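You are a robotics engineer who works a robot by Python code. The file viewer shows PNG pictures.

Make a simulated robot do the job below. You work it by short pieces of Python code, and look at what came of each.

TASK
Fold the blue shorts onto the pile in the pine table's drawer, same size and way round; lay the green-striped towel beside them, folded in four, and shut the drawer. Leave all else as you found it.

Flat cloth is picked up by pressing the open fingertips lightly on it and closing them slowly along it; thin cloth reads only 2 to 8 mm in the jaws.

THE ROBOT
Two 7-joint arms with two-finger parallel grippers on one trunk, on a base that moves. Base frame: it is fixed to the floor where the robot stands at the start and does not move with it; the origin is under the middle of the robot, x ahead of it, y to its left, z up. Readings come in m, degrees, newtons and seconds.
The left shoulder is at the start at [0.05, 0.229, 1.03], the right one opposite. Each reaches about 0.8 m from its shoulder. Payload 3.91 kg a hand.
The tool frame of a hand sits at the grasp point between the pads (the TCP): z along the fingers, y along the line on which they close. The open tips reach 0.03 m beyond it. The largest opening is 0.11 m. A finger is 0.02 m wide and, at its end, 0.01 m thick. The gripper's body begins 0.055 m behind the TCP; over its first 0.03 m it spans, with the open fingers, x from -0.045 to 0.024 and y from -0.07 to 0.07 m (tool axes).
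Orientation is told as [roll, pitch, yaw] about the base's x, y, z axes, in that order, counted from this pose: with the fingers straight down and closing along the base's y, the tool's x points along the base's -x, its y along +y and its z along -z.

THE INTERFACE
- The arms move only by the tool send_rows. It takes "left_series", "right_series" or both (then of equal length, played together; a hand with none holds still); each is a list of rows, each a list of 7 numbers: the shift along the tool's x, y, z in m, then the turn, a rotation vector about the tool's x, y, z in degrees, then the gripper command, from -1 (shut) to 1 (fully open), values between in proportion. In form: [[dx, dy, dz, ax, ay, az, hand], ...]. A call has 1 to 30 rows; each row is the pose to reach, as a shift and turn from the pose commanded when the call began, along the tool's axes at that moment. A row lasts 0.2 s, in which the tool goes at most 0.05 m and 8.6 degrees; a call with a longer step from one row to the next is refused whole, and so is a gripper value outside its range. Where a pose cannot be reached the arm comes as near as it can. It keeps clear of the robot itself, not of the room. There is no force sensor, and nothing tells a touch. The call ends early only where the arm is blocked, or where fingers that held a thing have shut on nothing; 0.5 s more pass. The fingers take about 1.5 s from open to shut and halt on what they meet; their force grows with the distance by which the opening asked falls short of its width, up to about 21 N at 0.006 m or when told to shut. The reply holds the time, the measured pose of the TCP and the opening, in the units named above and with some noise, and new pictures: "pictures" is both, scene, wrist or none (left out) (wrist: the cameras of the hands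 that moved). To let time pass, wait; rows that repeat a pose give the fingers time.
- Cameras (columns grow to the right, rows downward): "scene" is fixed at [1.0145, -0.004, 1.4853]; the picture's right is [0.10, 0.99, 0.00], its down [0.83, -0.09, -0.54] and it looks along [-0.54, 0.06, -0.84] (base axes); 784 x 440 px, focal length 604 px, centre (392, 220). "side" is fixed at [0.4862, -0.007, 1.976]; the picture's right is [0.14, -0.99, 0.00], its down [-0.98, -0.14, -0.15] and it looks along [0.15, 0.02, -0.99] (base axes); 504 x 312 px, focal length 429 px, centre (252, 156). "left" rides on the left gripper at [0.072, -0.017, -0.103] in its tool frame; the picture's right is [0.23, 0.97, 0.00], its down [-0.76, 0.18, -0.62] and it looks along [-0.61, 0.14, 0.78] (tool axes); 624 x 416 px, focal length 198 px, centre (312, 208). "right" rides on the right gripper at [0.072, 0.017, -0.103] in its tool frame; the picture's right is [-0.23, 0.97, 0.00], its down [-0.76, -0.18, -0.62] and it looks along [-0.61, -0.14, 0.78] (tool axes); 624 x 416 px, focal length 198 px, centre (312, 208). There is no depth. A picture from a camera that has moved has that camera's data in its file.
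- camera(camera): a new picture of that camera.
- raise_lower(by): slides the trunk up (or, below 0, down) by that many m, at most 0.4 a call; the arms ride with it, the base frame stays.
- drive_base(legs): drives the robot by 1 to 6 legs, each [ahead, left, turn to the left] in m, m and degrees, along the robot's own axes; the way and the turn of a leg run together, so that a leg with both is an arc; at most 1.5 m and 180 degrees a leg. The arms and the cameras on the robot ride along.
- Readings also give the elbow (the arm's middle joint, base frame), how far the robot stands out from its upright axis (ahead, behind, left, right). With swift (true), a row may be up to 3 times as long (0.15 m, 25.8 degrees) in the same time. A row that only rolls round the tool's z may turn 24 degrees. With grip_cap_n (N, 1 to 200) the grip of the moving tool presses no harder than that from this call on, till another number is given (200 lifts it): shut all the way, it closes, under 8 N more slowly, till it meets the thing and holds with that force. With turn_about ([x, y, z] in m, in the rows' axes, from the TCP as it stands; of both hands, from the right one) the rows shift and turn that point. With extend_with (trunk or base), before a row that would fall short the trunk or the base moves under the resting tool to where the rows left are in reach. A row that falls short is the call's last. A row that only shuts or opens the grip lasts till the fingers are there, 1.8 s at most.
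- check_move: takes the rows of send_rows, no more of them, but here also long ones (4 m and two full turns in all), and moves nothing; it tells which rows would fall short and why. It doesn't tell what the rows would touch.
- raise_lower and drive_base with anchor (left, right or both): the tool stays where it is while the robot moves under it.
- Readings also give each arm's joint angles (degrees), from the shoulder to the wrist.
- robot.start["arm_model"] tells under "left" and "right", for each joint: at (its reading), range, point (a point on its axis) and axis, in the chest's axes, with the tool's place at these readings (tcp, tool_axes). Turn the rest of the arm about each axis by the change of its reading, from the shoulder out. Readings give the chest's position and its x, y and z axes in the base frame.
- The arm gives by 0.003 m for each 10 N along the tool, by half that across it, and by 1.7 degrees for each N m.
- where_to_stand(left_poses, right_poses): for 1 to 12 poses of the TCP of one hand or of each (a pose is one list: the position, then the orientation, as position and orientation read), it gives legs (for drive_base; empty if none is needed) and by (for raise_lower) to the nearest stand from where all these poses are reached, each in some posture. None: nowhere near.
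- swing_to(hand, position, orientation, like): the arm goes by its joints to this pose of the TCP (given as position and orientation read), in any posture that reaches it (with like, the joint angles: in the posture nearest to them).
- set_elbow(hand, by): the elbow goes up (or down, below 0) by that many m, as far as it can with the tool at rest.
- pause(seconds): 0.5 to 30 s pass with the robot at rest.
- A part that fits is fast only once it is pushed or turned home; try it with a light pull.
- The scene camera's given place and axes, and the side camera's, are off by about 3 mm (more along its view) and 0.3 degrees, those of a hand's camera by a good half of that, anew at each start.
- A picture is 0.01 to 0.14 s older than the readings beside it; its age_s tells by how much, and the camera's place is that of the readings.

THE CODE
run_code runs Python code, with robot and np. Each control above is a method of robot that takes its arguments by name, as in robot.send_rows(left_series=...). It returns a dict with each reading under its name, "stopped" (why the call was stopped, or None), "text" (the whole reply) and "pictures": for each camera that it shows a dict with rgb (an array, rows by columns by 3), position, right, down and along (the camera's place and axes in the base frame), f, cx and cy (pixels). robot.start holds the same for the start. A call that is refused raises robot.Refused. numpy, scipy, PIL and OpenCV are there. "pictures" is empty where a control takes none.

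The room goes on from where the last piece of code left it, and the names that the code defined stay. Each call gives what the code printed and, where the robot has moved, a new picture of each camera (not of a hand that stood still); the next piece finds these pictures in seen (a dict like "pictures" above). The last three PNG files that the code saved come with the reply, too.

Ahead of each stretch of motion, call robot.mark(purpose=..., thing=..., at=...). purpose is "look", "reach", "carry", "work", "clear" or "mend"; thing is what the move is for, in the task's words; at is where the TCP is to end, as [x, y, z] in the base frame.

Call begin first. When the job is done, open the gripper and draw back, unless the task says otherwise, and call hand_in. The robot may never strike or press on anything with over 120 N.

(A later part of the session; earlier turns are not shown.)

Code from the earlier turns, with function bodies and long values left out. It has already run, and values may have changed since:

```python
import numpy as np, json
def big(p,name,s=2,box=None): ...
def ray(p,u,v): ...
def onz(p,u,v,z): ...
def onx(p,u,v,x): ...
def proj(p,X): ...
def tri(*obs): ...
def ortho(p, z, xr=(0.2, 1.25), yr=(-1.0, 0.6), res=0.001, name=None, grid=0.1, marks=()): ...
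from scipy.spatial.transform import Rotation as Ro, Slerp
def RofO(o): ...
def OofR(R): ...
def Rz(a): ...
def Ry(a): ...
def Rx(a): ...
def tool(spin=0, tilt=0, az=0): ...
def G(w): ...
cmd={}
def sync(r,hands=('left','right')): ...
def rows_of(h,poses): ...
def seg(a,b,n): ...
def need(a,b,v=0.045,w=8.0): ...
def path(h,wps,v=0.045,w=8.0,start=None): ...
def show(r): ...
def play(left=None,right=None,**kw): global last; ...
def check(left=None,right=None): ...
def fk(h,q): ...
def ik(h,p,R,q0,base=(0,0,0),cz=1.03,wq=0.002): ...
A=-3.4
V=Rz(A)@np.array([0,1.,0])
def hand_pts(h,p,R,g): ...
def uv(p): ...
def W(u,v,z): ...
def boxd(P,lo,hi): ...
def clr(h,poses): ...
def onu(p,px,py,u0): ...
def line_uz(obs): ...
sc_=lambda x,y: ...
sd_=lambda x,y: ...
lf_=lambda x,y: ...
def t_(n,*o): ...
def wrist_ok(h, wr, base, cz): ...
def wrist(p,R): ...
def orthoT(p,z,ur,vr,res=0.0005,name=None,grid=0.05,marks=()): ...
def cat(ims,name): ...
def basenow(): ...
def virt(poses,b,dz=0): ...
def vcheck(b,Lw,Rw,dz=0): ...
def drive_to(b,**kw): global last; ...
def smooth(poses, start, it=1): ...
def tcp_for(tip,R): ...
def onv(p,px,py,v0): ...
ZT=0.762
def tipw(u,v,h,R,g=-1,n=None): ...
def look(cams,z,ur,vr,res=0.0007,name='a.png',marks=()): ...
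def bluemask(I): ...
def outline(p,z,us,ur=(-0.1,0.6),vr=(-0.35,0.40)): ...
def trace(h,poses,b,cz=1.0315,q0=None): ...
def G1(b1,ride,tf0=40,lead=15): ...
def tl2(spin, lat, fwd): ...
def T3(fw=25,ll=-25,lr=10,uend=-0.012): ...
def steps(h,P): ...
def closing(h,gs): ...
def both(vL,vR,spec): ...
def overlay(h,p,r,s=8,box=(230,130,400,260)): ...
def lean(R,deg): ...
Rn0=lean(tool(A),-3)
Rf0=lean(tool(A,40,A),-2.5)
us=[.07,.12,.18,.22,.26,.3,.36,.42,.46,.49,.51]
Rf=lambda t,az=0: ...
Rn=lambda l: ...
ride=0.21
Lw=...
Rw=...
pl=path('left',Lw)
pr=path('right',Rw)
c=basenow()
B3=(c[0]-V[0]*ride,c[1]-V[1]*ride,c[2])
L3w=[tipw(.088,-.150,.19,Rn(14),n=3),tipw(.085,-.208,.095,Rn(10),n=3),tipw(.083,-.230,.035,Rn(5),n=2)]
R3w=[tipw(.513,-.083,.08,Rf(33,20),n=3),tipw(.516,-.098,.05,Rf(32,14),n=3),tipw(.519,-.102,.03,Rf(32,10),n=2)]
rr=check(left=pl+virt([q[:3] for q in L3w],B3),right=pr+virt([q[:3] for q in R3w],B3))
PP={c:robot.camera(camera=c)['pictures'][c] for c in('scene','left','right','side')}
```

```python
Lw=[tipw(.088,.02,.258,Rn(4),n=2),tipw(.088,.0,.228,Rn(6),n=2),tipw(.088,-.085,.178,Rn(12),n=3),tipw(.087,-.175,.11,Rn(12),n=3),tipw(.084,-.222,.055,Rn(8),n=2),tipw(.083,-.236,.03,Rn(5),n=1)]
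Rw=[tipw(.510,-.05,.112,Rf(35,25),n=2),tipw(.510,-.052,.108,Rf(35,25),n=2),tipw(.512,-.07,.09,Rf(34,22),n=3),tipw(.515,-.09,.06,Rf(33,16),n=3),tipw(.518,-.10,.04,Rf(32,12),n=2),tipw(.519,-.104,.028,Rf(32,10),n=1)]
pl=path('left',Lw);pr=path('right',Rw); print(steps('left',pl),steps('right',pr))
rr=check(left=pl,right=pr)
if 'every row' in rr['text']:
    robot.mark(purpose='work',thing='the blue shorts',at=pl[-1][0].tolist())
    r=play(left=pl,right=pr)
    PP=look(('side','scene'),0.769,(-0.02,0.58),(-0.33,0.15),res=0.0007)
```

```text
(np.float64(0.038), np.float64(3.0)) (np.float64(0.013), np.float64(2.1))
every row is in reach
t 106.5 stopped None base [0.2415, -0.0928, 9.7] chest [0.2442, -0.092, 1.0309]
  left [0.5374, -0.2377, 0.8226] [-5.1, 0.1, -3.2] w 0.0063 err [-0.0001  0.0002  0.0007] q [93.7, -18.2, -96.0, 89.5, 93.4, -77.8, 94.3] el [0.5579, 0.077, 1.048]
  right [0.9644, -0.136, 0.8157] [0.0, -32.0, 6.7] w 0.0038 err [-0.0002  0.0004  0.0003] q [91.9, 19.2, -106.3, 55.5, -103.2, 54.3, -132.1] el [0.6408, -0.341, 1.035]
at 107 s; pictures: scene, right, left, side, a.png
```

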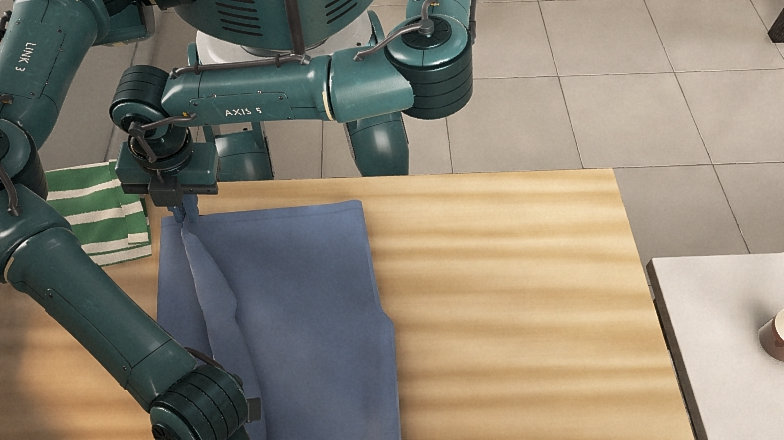

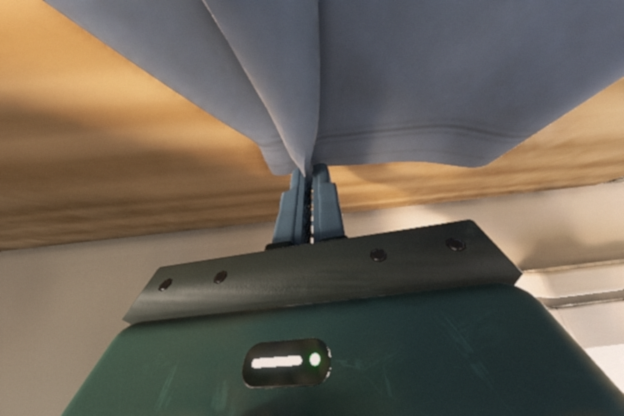

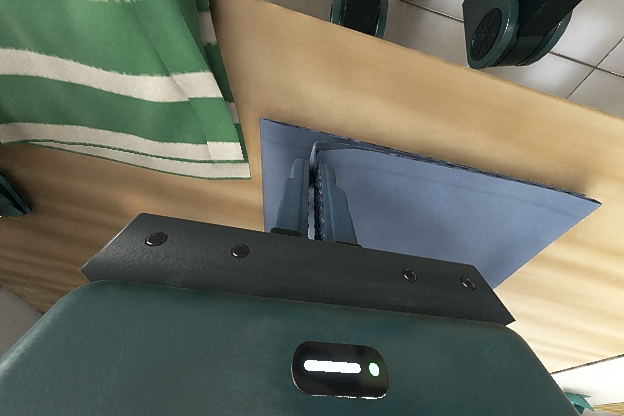

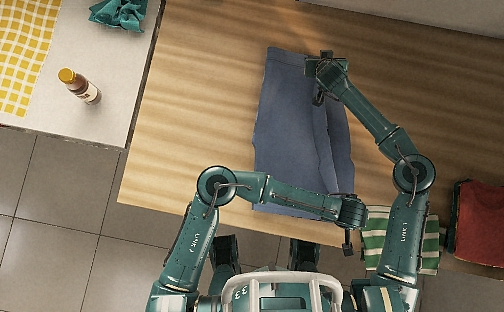

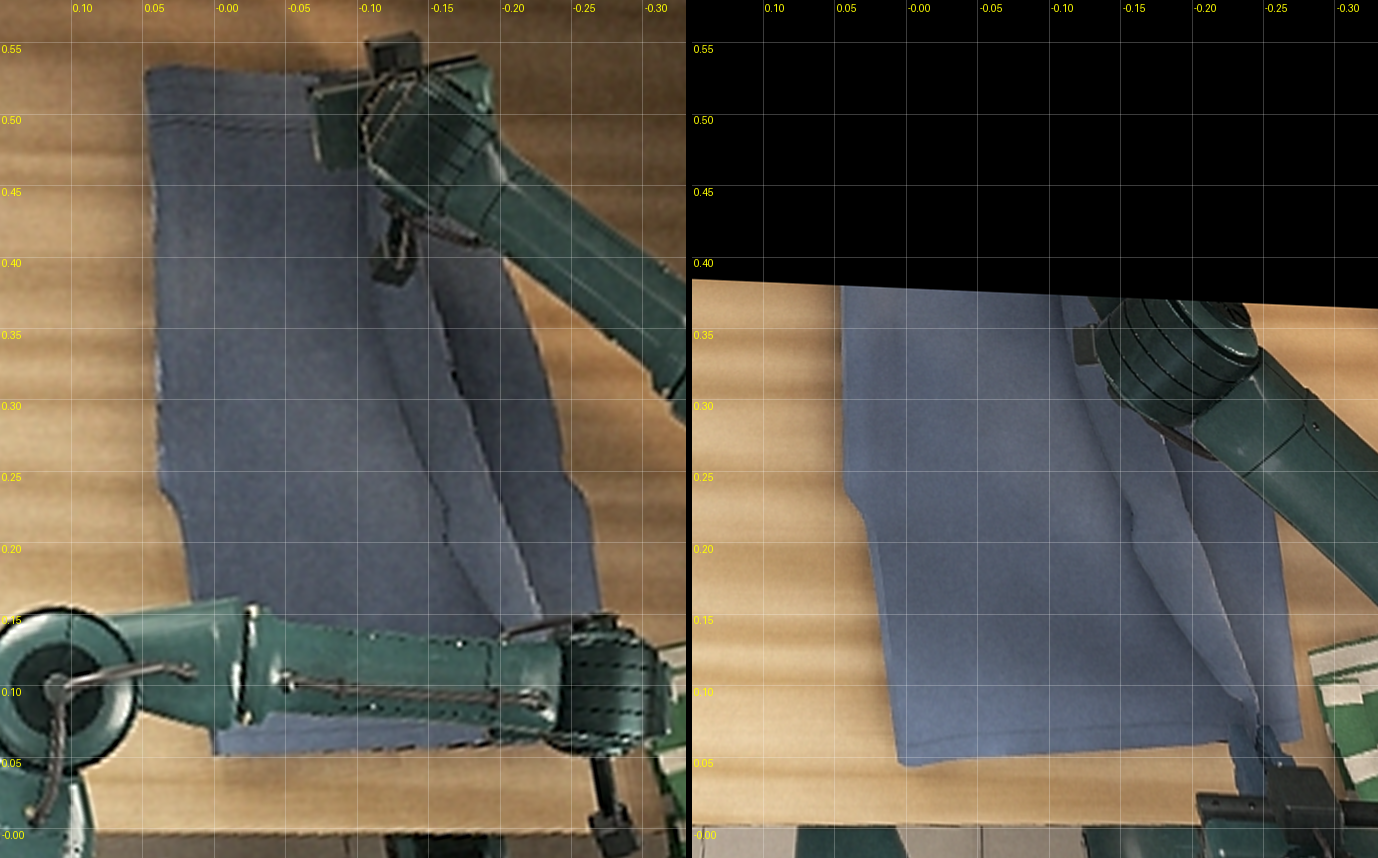

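```python
g30=G(.03)
Lw=[tipw(.083,-.238,.013,Rn(3),n=1),tipw(.083,-.238,.013,Rn(3),g30,n=1),tipw(.083,-.262,.016,Rn(3),g30,n=2),tipw(.083,-.272,.05,Rn(3),g30,n=1),tipw(.095,-.25,.085,Rn(3),g30,n=1)]
Rw=[tipw(.519,-.106,.018,Rf(32,8),n=1),tipw(.519,-.106,.018,Rf(32,8),g30,n=1),tipw(.519,-.135,.021,Rf(32,8),g30,n=2),tipw(.515,-.148,.055,Rf(30,8),g30,n=1),tipw(.495,-.15,.09,Rf(27,8),g30,n=1)]
pl=path('left',Lw);pr=path('right',Rw); print(steps('left',pl),steps('right',pr))
rr=check(left=pl,right=pr)
if 'every row' in rr['text']:
    robot.mark(purpose='clear',thing='the blue shorts',at=pl[-1][0].tolist())
    r=play(left=pl,right=pr)
    PP=look(('side','scene'),0.769,(-0.02,0.58),(-0.33,0.15),res=0.0007)
```

```text
(np.float64(0.043), np.float64(2.0)) (np.float64(0.04), np.float64(3.0))
left hand would fall short: row 4, 5 (row 4: joint 2 at its end (1 is at the shoulder); short by 0.004 m and 0.0 degrees; another posture of the arm reaches the last pose; with extend_with the robot looks for a place from which the rows are in reach)
at 107 s; pictures: scene, side
```

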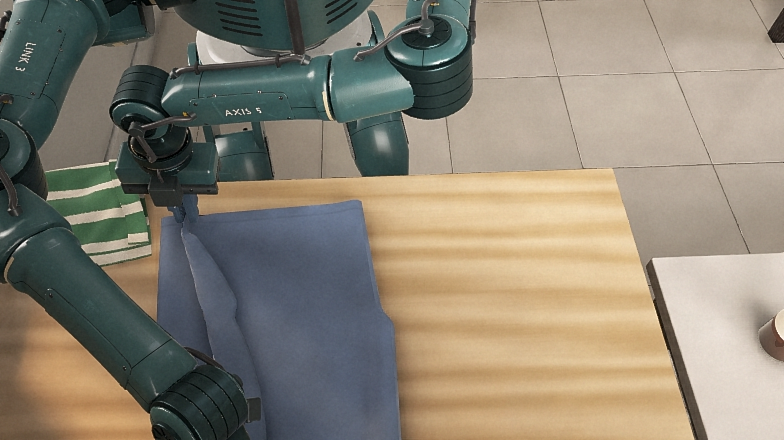

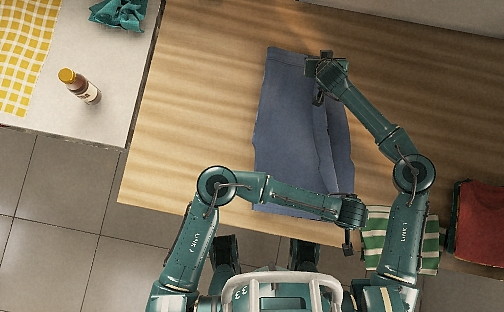

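```python
Lw=[tipw(.083,-.238,.013,Rn(5),n=1),tipw(.083,-.238,.013,Rn(5),g30,n=1),tipw(.083,-.262,.018,Rn(14),g30,n=2),tipw(.083,-.270,.05,Rn(17),g30,n=1),tipw(.095,-.25,.085,Rn(17),g30,n=1)]
pl=path('left',Lw); print(steps('left',pl),steps('right',pr))
rr=check(left=pl,right=pr)
if 'every row' in rr['text']:
    robot.mark(purpose='clear',thing='the blue shorts',at=pl[-1][0].tolist())
    r=play(left=pl,right=pr)
    PP=look(('side','scene'),0.769,(-0.02,0.58),(-0.33,0.15),res=0.0007)
```

```text
(np.float64(0.042), np.float64(4.5)) (np.float64(0.04), np.float64(3.0))
every row is in reach
t 108.6 stopped None base [0.2415, -0.0928, 9.7] chest [0.2443, -0.092, 1.03]
  left [0.5486, -0.2467, 0.8769] [-17.0, -0.2, -3.4] w 0.0304 err [-0.0004 -0.0003  0.0012] q [95.3, -12.2, -88.8, 93.5, 94.1, -72.9, 92.7] el [0.5618, 0.1091, 1.0582]
  right [0.9405, -0.1798, 0.8789] [0.1, -26.9, 4.7] w 0.0296 err [0.0003 0.0004 0.0002] q [99.4, 27.6, -104.1, 64.8, -97.3, 65.0, -134.3] el [0.63, -0.3859, 1.0708]
at 109 s; pictures: scene, right, left, side, a.png
```

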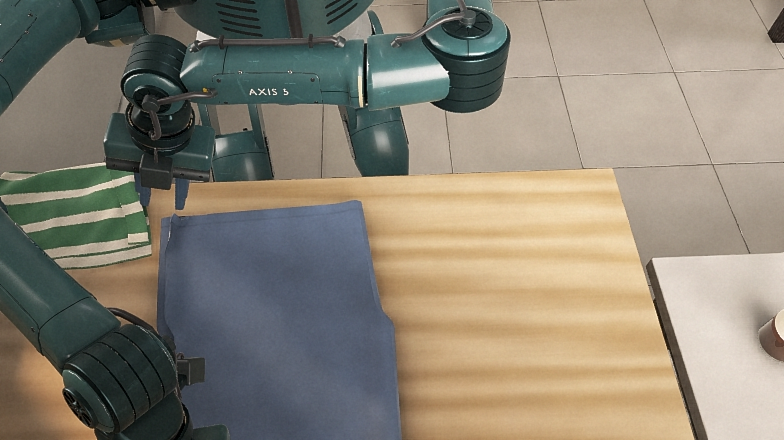

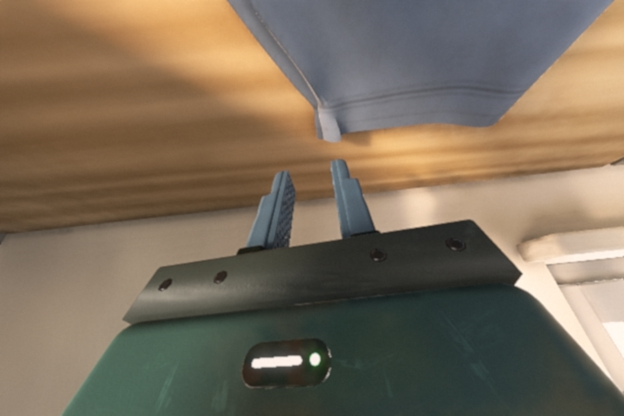

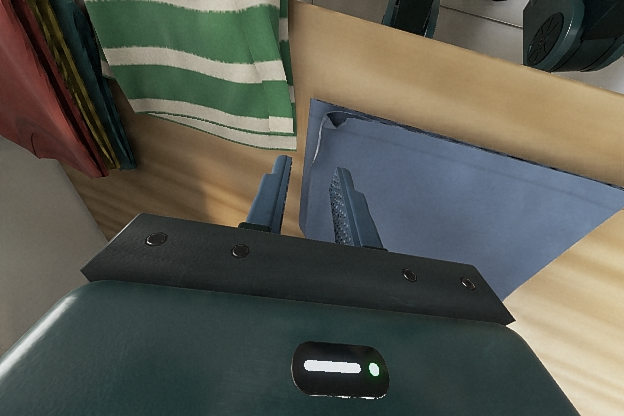

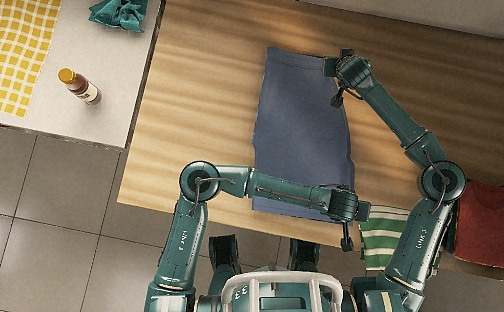

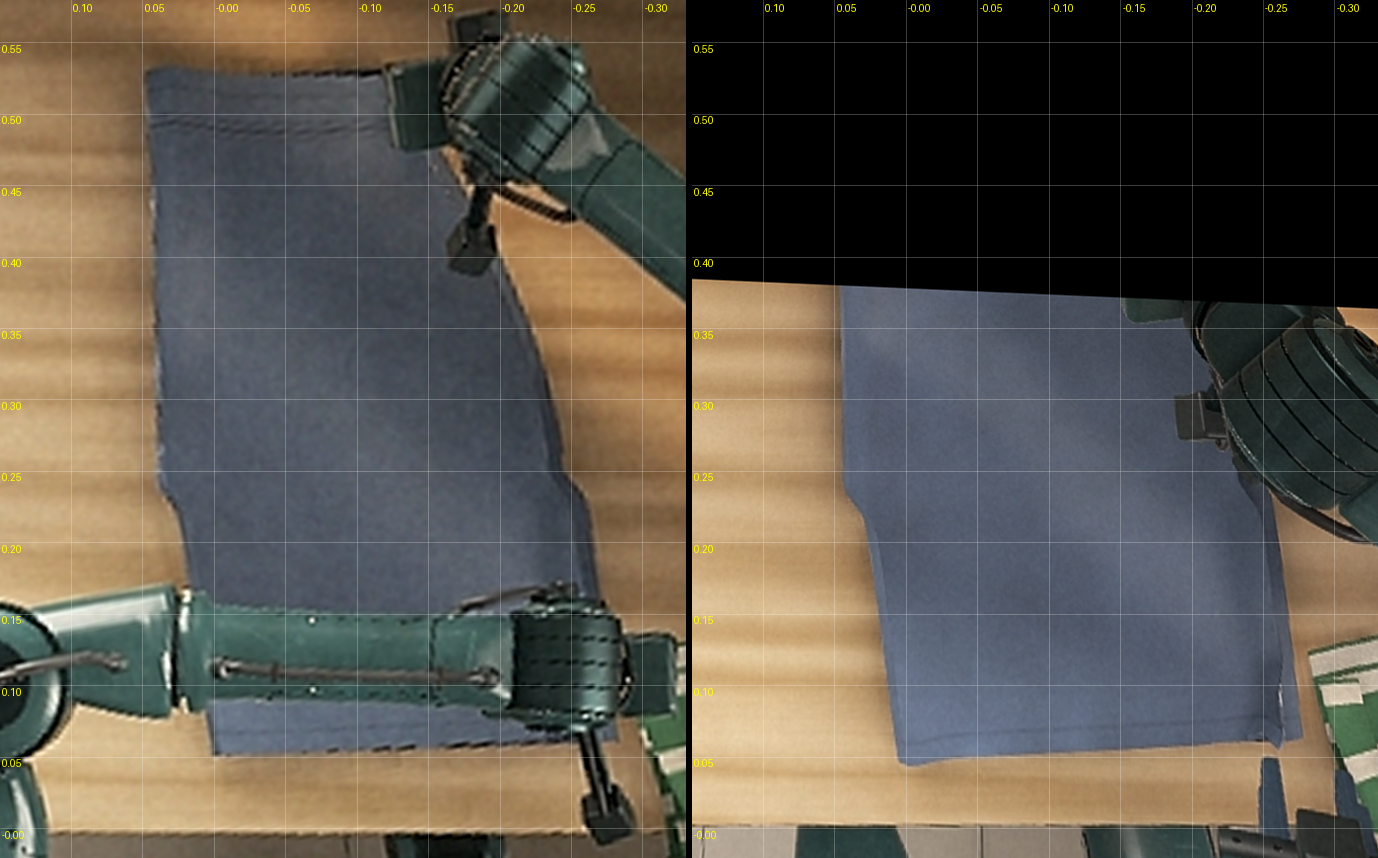

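```python
def G2(ll=-20,lr=30,fwend=35,u0=.37):
    vL,vR=.026,-.229
    Lw=[tipw(.262,vL+.01,.07,tl2(-90,ll,0),G(.046)),tipw(.262,vL,.002,tl2(-90,ll,0)),tipw(.30,vL+.03,.16,tl2(-90,ll,15)),tipw(u0,vL+.104,.28,tl2(-90,ll,38)),tipw(.20,vL+.104,.15,tl2(-90,ll,25)),tipw(.07,vL+.104,.03,tl2(-90,ll,fwend)),tipw(-.012,vL+.104,.012,tl2(-90,ll,fwend)),tipw(-.035,vL+.104,.05,tl2(-90,ll,fwend-12))]
    Rw=[tipw(.268,vR-.01,.07,tl2(-90,lr,0),G(.046)),tipw(.268,vR,.004,tl2(-90,lr,0)),tipw(.30,vR+.03,.16,tl2(-90,lr,15)),tipw(u0,vR+.104,.28,tl2(-90,lr,38)),tipw(.20,vR+.104,.15,tl2(-90,lr,25)),tipw(.07,vR+.104,.03,tl2(-90,lr,fwend)),tipw(-.012,vR+.104,.012,tl2(-90,lr,fwend)),tipw(-.035,vR+.104,.05,tl2(-90,lr,fwend-12))]
    return Lw,Rw
for b in[(0.125,0.0,-3.4),(0.11,-0.02,-3.4)]:
    Lw,Rw=G2(); vcheck(b,Lw,Rw)
print(virt(Lw[:1],b)[0][0],virt(Rw[:1],b)[0][0])
```

```text
(0.125, 0.0, -3.4) left hand would fall short: row 7, 8 (row 7: joint 4 at its end (1 is at the shoulder); short by 0.056 m and 0.0 degrees; the last pose is in reach with the trunk moved by 0.15 m; with extend_with the robot looks for a place from which the rows are in reach)
right hand would fall short: row 7, 8 (row 7: joint 4 at its end (1 is at the shoulder); short by 0.039 m and 0.0 degrees; the last pose is in reach with the trunk moved by 0.15 m; with extend_with the robot looks for a place from which the rows are in reach)
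(0.11, -0.02, -3.4) left hand would fall short: row 7, 8 (row 7: joint 4 at its end (1 is at the shoulder); short by 0.04 m and 0.0 degrees; the last pose is in reach with the trunk moved by 0.1 m; with extend_with the robot looks for a place from which the rows are in reach)
right hand would fall short: row 7, 8 (row 7: joint 4 at its end (1 is at the shoulder); short by 0.021 m and 0.0 degrees; the last pose is in reach with the trunk moved by 0.2 m; with extend_with the robot looks for a place from which the rows are in reach)
[0.8366 0.0977 0.8602] [ 0.8931 -0.1973  0.858 ]
at 109 s; pictures: scene, side
```

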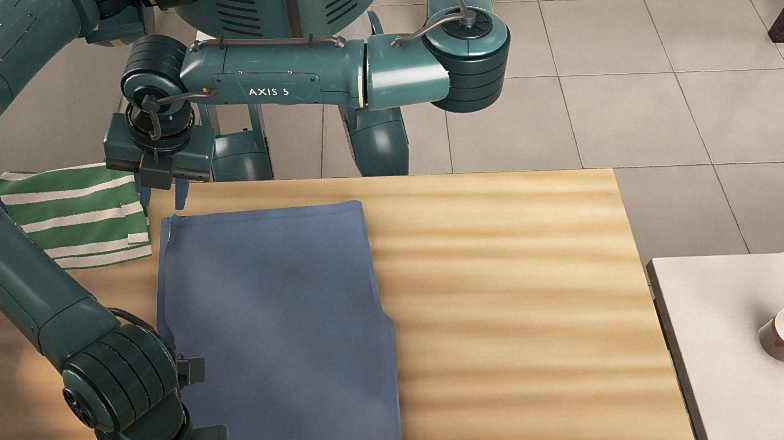

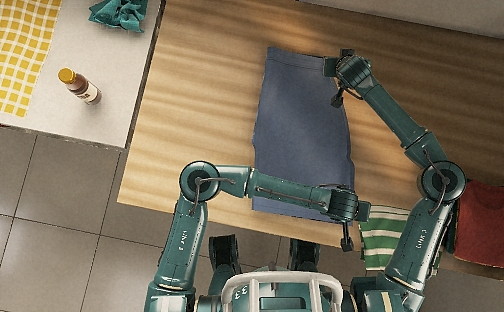

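```python
B4=(0.125,0.0,-3.4)
robot.mark(purpose='reach',thing='the blue shorts',at=W(.268,-.229,.79).tolist())
r=drive_to(B4)
PP=look(('side','scene','right'),0.767,(0.1,0.42),(-0.31,-0.13),res=0.00035)
orthoT(PP['side'],0.769,(-0.02,0.58),(-0.33,0.15),res=0.0006,name='b.png')
```

```text
t 110.2 stopped None base [0.128, -0.0001, -3.4] chest [0.1279, -0.0011, 1.0301]
  left [0.3879, -0.222, 0.8766] [-16.9, -0.2, -16.7] w 0.0304 err [0. 0. 0.] q [95.3, -12.2, -88.8, 93.4, 94.1, -72.9, 92.7] el [0.4841, 0.1212, 1.058]
  right [0.7851, -0.2469, 0.8785] [0.1, -26.9, -8.7] w 0.0296 err [0. 0. 0.] q [99.3, 27.6, -104.1, 64.8, -97.3, 65.0, -134.2] el [0.436, -0.376, 1.0711]
at 110 s; pictures: scene, right, left, side, a.png, b.png
```

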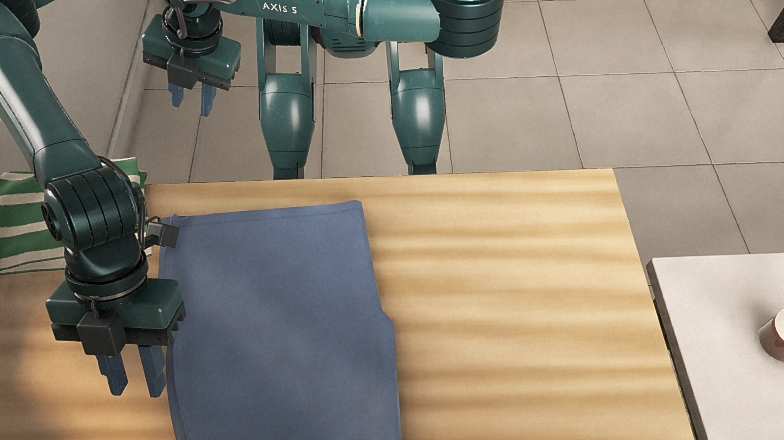

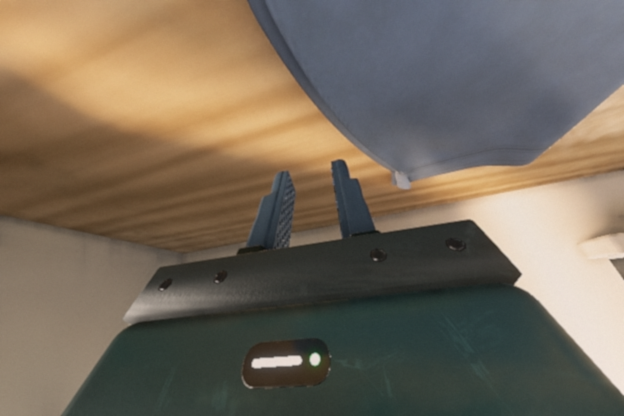

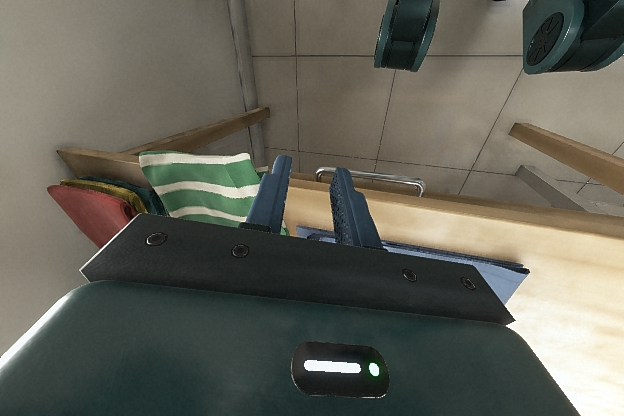

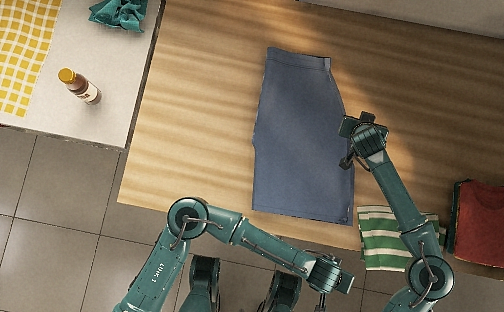

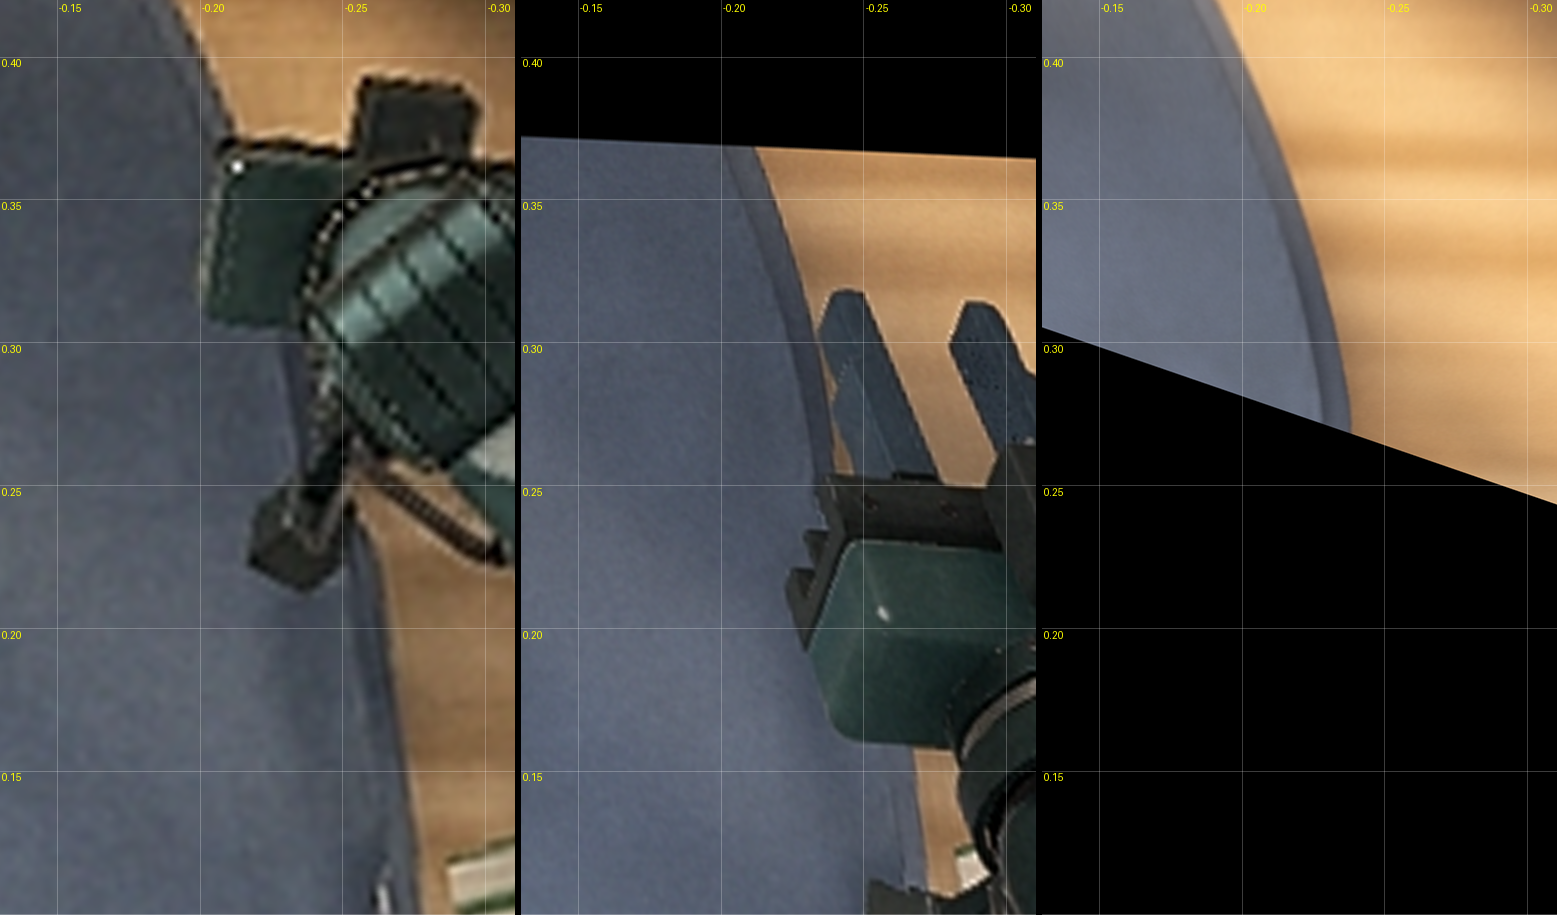

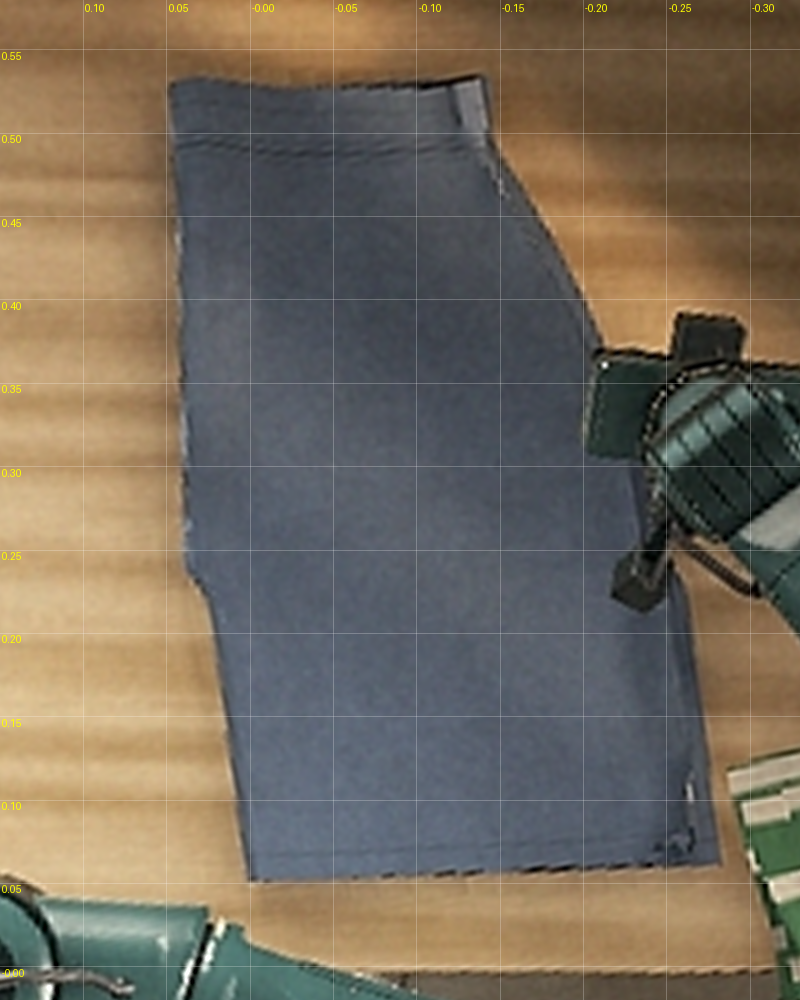

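```python
RL2=Rz(1.5)@tl2(-90,-20,0); RR2=Rz(6)@tl2(-90,35,0); g44=G(.044)
Lw=[tipw(.16,-.03,.10,tl2(-62,-20,0),g44,n=7),tipw(.255,.030,.05,tl2(-84,-20,0),g44,n=3),tipw(.268,.027,.022,RL2,g44,n=2)]
Rw=[tipw(.30,-.24,.07,Rz(4)@tl2(-55,20,8),g44,n=7),tipw(.278,-.236,.045,Rz(6)@tl2(-80,31,1),g44,n=3),tipw(.272,-.232,.024,RR2,g44,n=2)]
pl=path('left',Lw);pr=path('right',Rw); print(steps('left',pl),steps('right',pr),clr('left',pl).min(),clr('right',pr).min())
rr=check(left=pl,right=pr)
```

```text
(np.float64(0.044), np.float64(7.3)) (np.float64(0.011), np.float64(9.8)) 0.016 0.015
every row is in reach
at 110 s; pictures: scene, side
```

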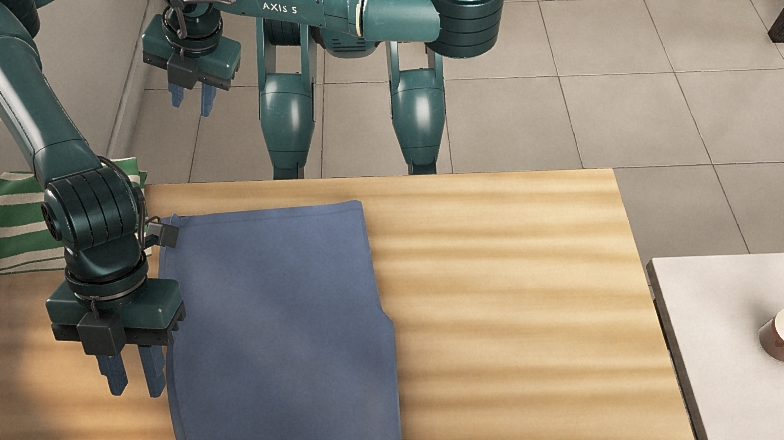

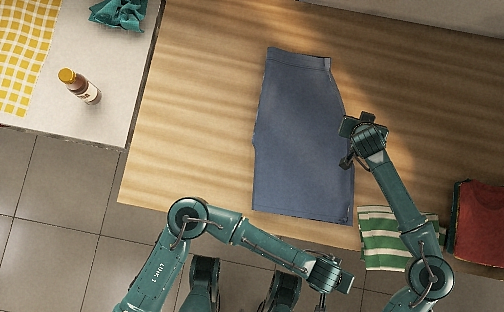

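```python
def glide(h,tips,R1,g,n,start=None):
    # tips: list of (u,v,h) way points; the turn is spread evenly over n rows, the tip follows a smooth curve
    from scipy.interpolate import PchipInterpolator as PI
    s=start or cmd[h]; t0=np.array(s[0])+s[1][:,2]*.03
    P=np.array([t0]+[W(u,v,ZT+hh) for u,v,hh in tips]); d=np.r_[0,np.cumsum(np.linalg.norm(np.diff(P,axis=0),axis=1)+1e-4)]; f=PI(d/d[-1],P)
    sl=Slerp([0,1],Ro.from_matrix([s[1],R1])); out=[]
    for t in np.arange(1,n+1)/n:
        R=sl(t).as_matrix(); te=t*0.6+0.4*(1-(1-t)**2); out.append((tcp_for(f(te),R),R,s[2]+(g-s[2])*t))
    return out
pl=glide('left',[(.12,-.06,.10),(.245,.028,.06),(.268,.027,.022)],RL2,g44,13); pr=glide('right',[(.285,-.238,.06),(.272,-.232,.024)],RR2,g44,13)
print(steps('left',pl),steps('right',pr),clr('left',pl).min(),clr('right',pr).min())
rr=check(left=pl,right=pr)
if 'every row' in rr['text'] and steps('left',pl)[0]<.05:
    robot.mark(purpose='reach',thing='the blue shorts',at=pr[-1][0].tolist())
    r=play(left=pl,right=pr,pictures='wrist'); PP=r['pictures']
    cat([orthoT(PP['left'],0.767,(0.2,0.34),(-0.02,0.09),res=0.0002,grid=0.01),orthoT(PP['right'],0.766,(0.2,0.34),(-0.29,-0.18),res=0.0002,grid=0.01)],'a.png')
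```

```text
(np.float64(0.05), np.float64(5.8)) (np.float64(0.012), np.float64(7.5)) 0.016 0.015
every row is in reach
at 110 s; pictures: scene, side
```

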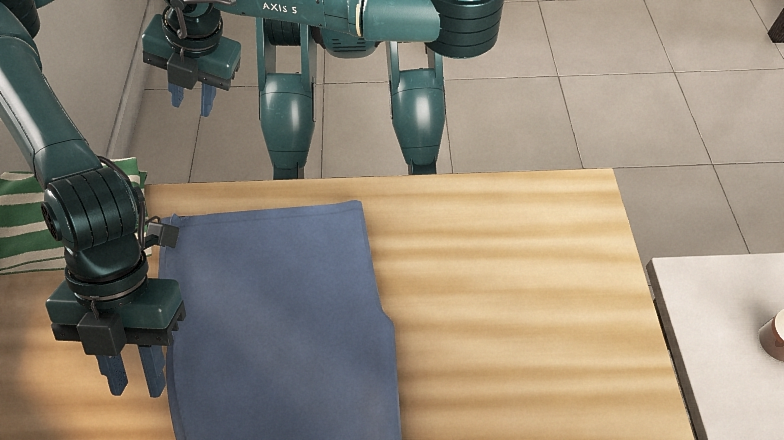

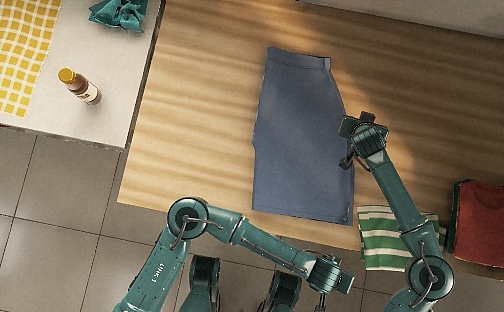

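```python
def okk(pl=None,pr=None):
    good=True
    for h,p in(('left',pl),('right',pr)):
        if p:
            s=steps(h,p); print(h,'steps',s,'clear',clr(h,p).min()); good&=(s[0]<.0495 and s[1]<8.55)
    return good and 'every row' in check(left=pl,right=pr)['text']
pl=glide('left',[(.12,-.06,.10),(.245,.028,.06),(.268,.027,.022)],RL2,g44,14); pr=glide('right',[(.285,-.238,.06),(.272,-.232,.024)],RR2,g44,14)
if okk(pl,pr):
    robot.mark(purpose='reach',thing='the blue shorts',at=pr[-1][0].tolist())
    r=play(left=pl,right=pr,pictures='wrist'); PP=r['pictures']
    cat([orthoT(PP['left'],0.767,(0.2,0.34),(-0.02,0.09),res=0.0002,grid=0.01),orthoT(PP['right'],0.766,(0.2,0.34),(-0.29,-0.18),res=0.0002,grid=0.01)],'a.png')
```

```text
left steps (np.float64(0.046), np.float64(5.4)) clear 0.016
right steps (np.float64(0.011), np.float64(6.9)) clear 0.015
every row is in reach
t 113.5 stopped None base [0.1277, 0.0002, -3.4] chest [0.1274, -0.0008, 1.0296]
  left [0.7378, 0.0213, 0.8125] [0.1, -19.9, -92.2] w 0.0424 err [-0.0002 -0.      0.0003] q [83.1, 14.6, -83.3, 51.6, 97.6, -77.5, -53.7] el [0.4979, 0.2642, 0.995]
  right [0.7263, -0.2644, 0.8112] [0.1, 34.8, -87.5] w 0.0447 err [-0.0007  0.0005  0.0006] q [83.4, 29.5, -88.8, 39.2, -57.1, 83.1, -90.3] el [0.432, -0.3851, 0.998]
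at 114 s; pictures: scene, right, left, side, a.png
```

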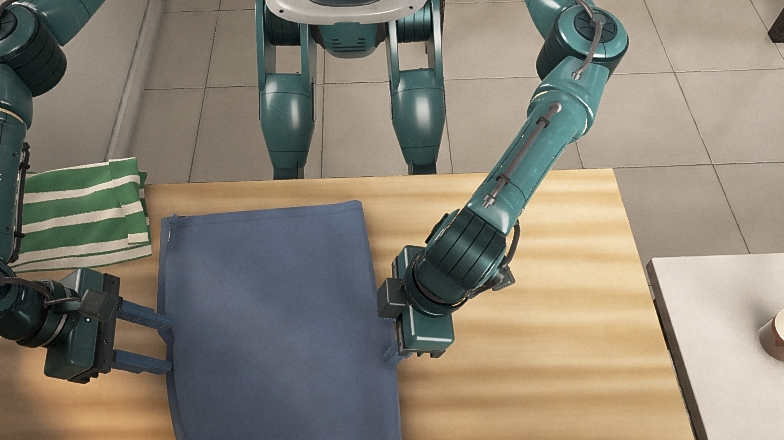

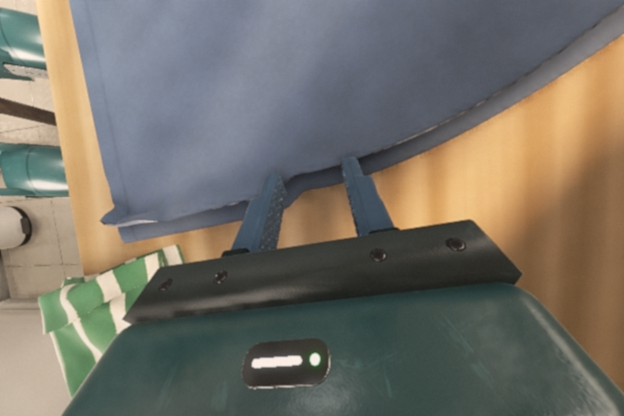

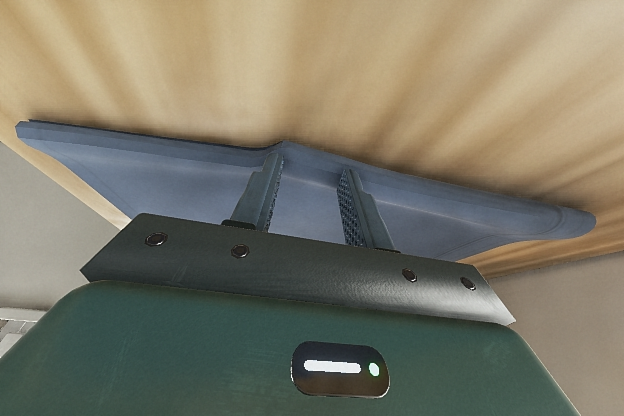

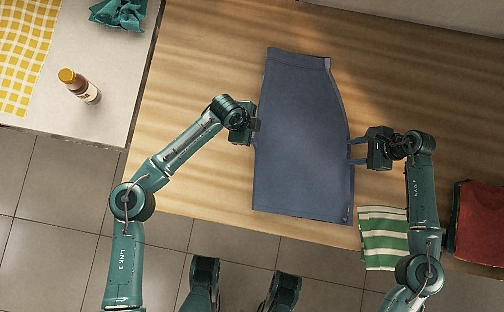

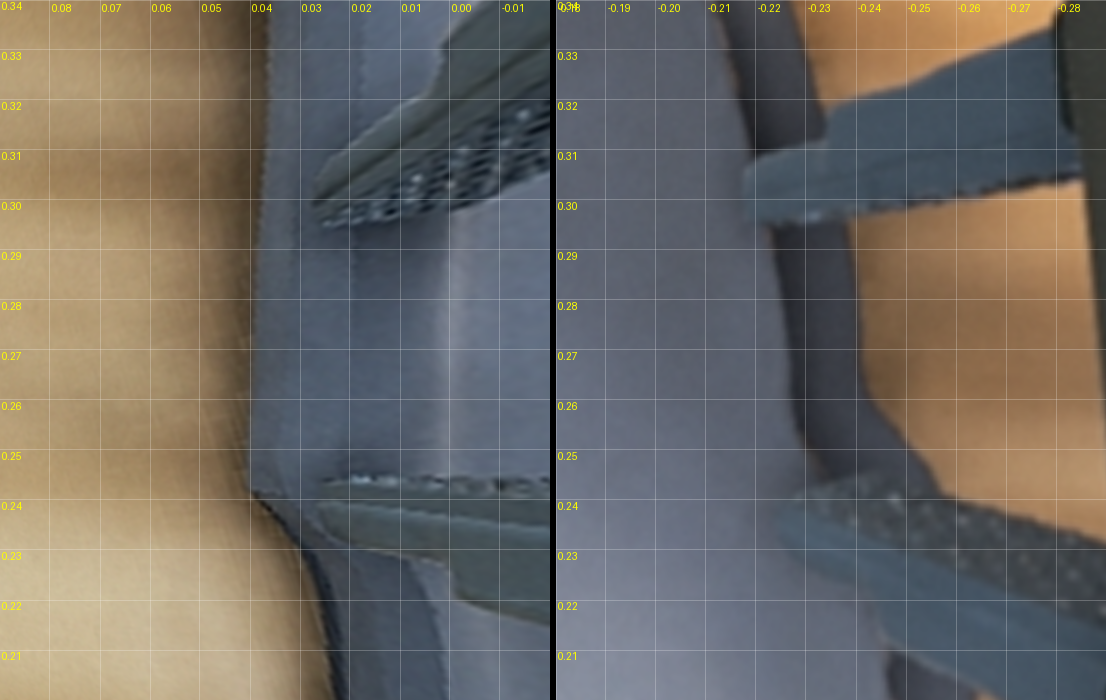

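```python
RR2=Rz(10)@tl2(-90,35,0)
Lw=[tipw(.268,.026,.011,RL2,g44,n=1),tipw(.268,.0245,.003,RL2,g44,n=2)]
Rw=[tipw(.271,-.2315,.012,RR2,g44,n=1),tipw(.271,-.2283,.005,RR2,g44,n=2)]
pl=path('left',Lw);pr=path('right',Rw)
if okk(pl,pr):
    robot.mark(purpose='reach',thing='the blue shorts',at=pr[-1][0].tolist())
    r=play(left=pl,right=pr,pictures='both'); PP=r['pictures']
    cat([big(PP[h],'a.png',4,(210,90,420,260)) for h in('left','right')],'a.png'); big(PP['scene'],'b.png',8,(90,270,230,400))
```

```text
left steps (np.float64(0.011), np.float64(0.0)) clear -0.003
right steps (np.float64(0.012), np.float64(4.0)) clear -0.004
every row is in reach
t 114.7 stopped None base [0.1277, 0.0001, -3.4] chest [0.1269, -0.0004, 1.0295]
  left [0.7374, 0.0189, 0.7957] [0.2, -20.0, -92.1] w 0.0424 err [-0.0004  0.0001  0.0025] q [81.4, 13.9, -83.4, 50.6, 96.8, -76.0, -54.4] el [0.497, 0.261, 0.986]
  right [0.7273, -0.261, 0.7946] [0.4, 34.9, -83.0] w 0.0433 err [-0.0002  0.0001  0.003 ] q [81.8, 25.1, -88.6, 31.4, -57.1, 86.1, -97.7] el [0.4418, -0.3631, 0.9889]
at 115 s; pictures: scene, right, left, side, a.png, b.png
```

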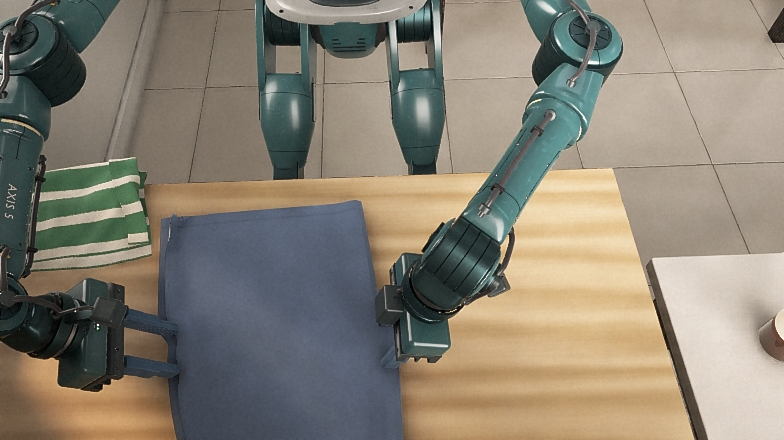

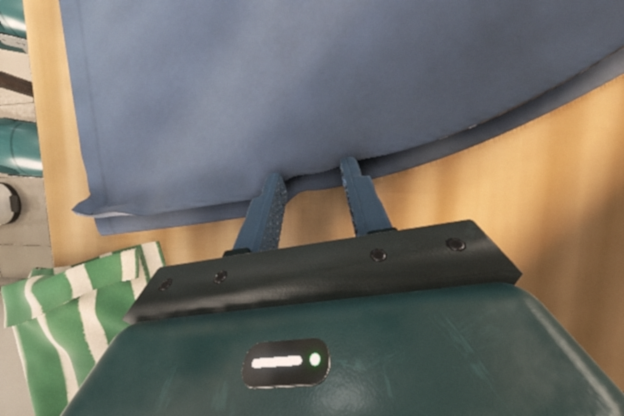

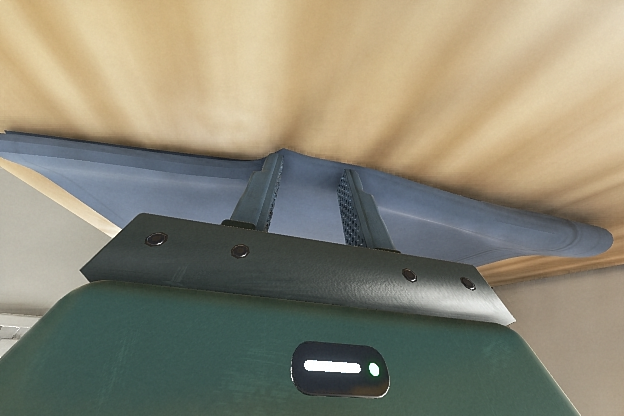

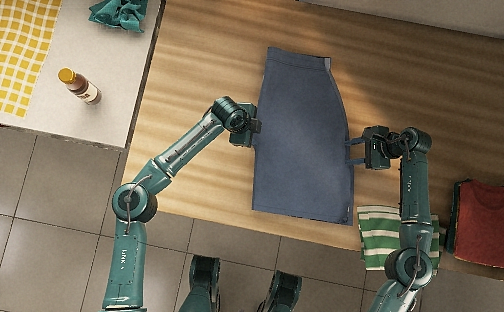

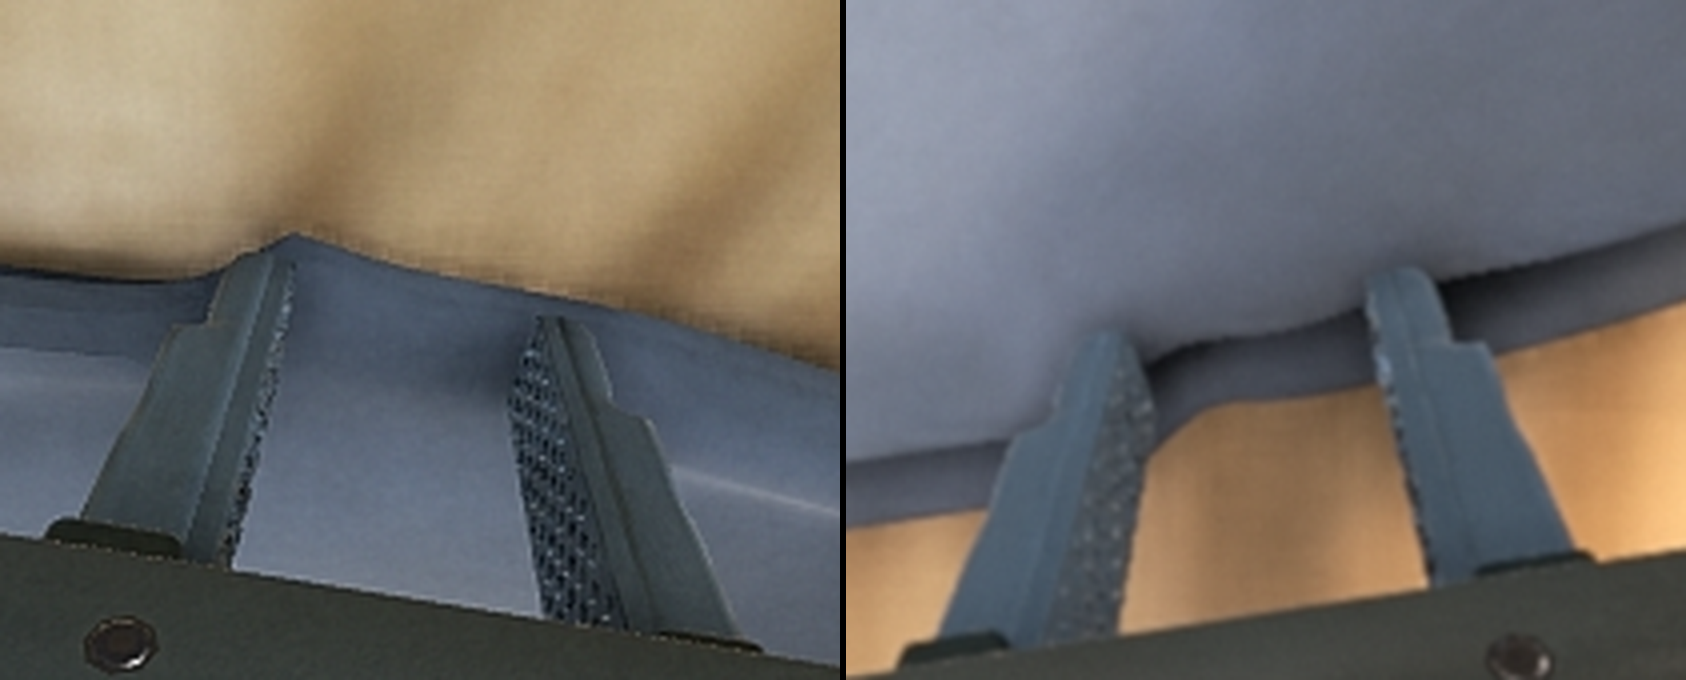

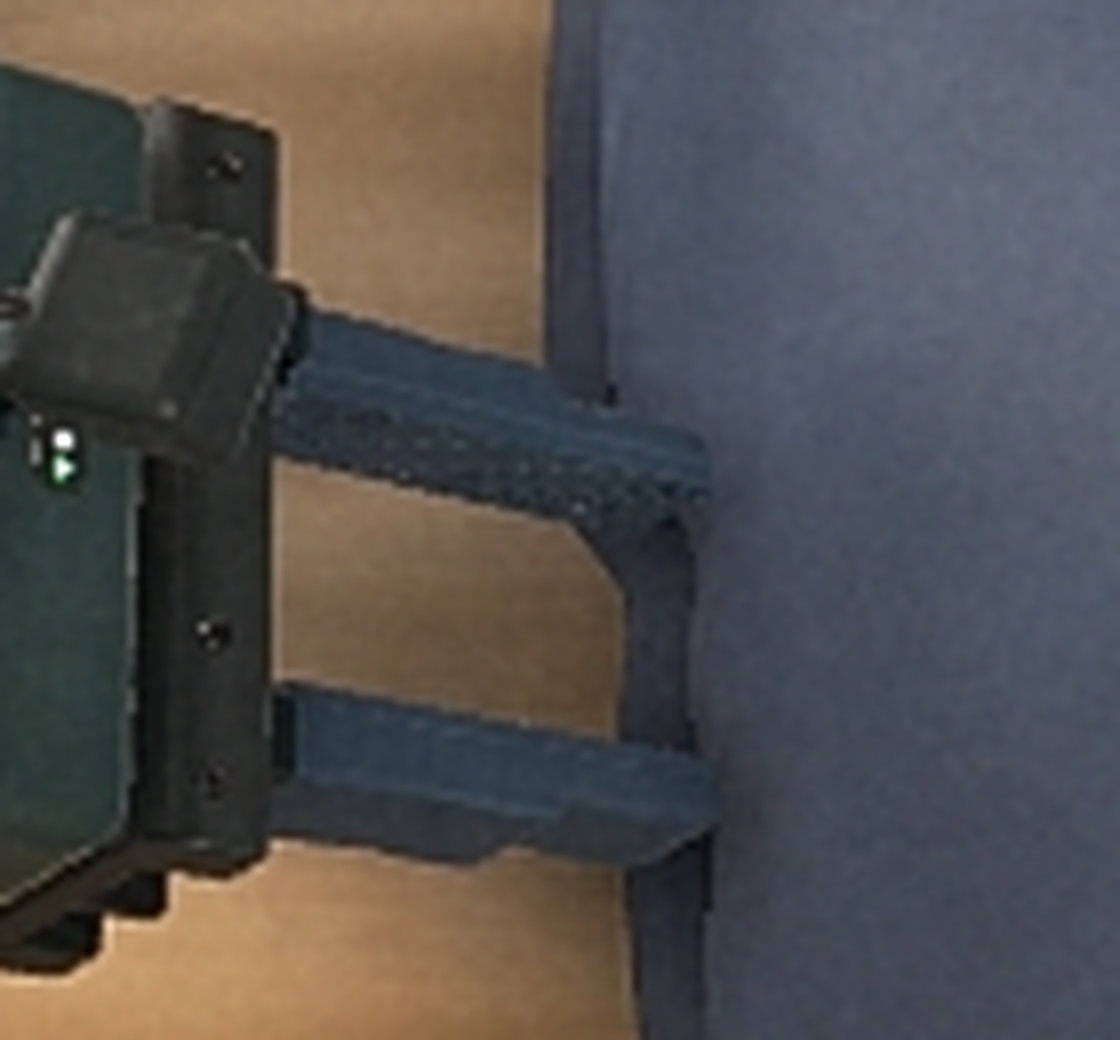

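```python
robot.mark(purpose='work',thing='the blue shorts',at=cmd['right'][0].tolist())
r=play(left=closing('left',[-1]),right=closing('right',[-1]),pictures='both'); PP=r['pictures']
cat([big(PP[h],'a.png',4,(210,90,420,260)) for h in('left','right')],'a.png'); big(PP['scene'],'b.png',8,(90,270,230,400))
```

```text
t 119.9 stopped None base [0.1277, 0.0001, -3.4] chest [0.1269, -0.0003, 1.0295]
  left [0.737, 0.0183, 0.7951] [0.4, -19.9, -92.3] w 0.0025 err [-0.0008 -0.0005  0.0019] q [81.4, 14.0, -83.4, 51.0, 96.5, -75.9, -54.2] el [0.497, 0.261, 0.986]
  right [0.7268, -0.2602, 0.7944] [0.2, 35.0, -83.1] w 0.0076 err [-0.0007  0.0009  0.0028] q [81.8, 25.2, -88.5, 31.6, -57.1, 86.1, -97.5] el [0.4419, -0.3638, 0.989]
at 120 s; pictures: scene, right, left, side, a.png, b.png
```

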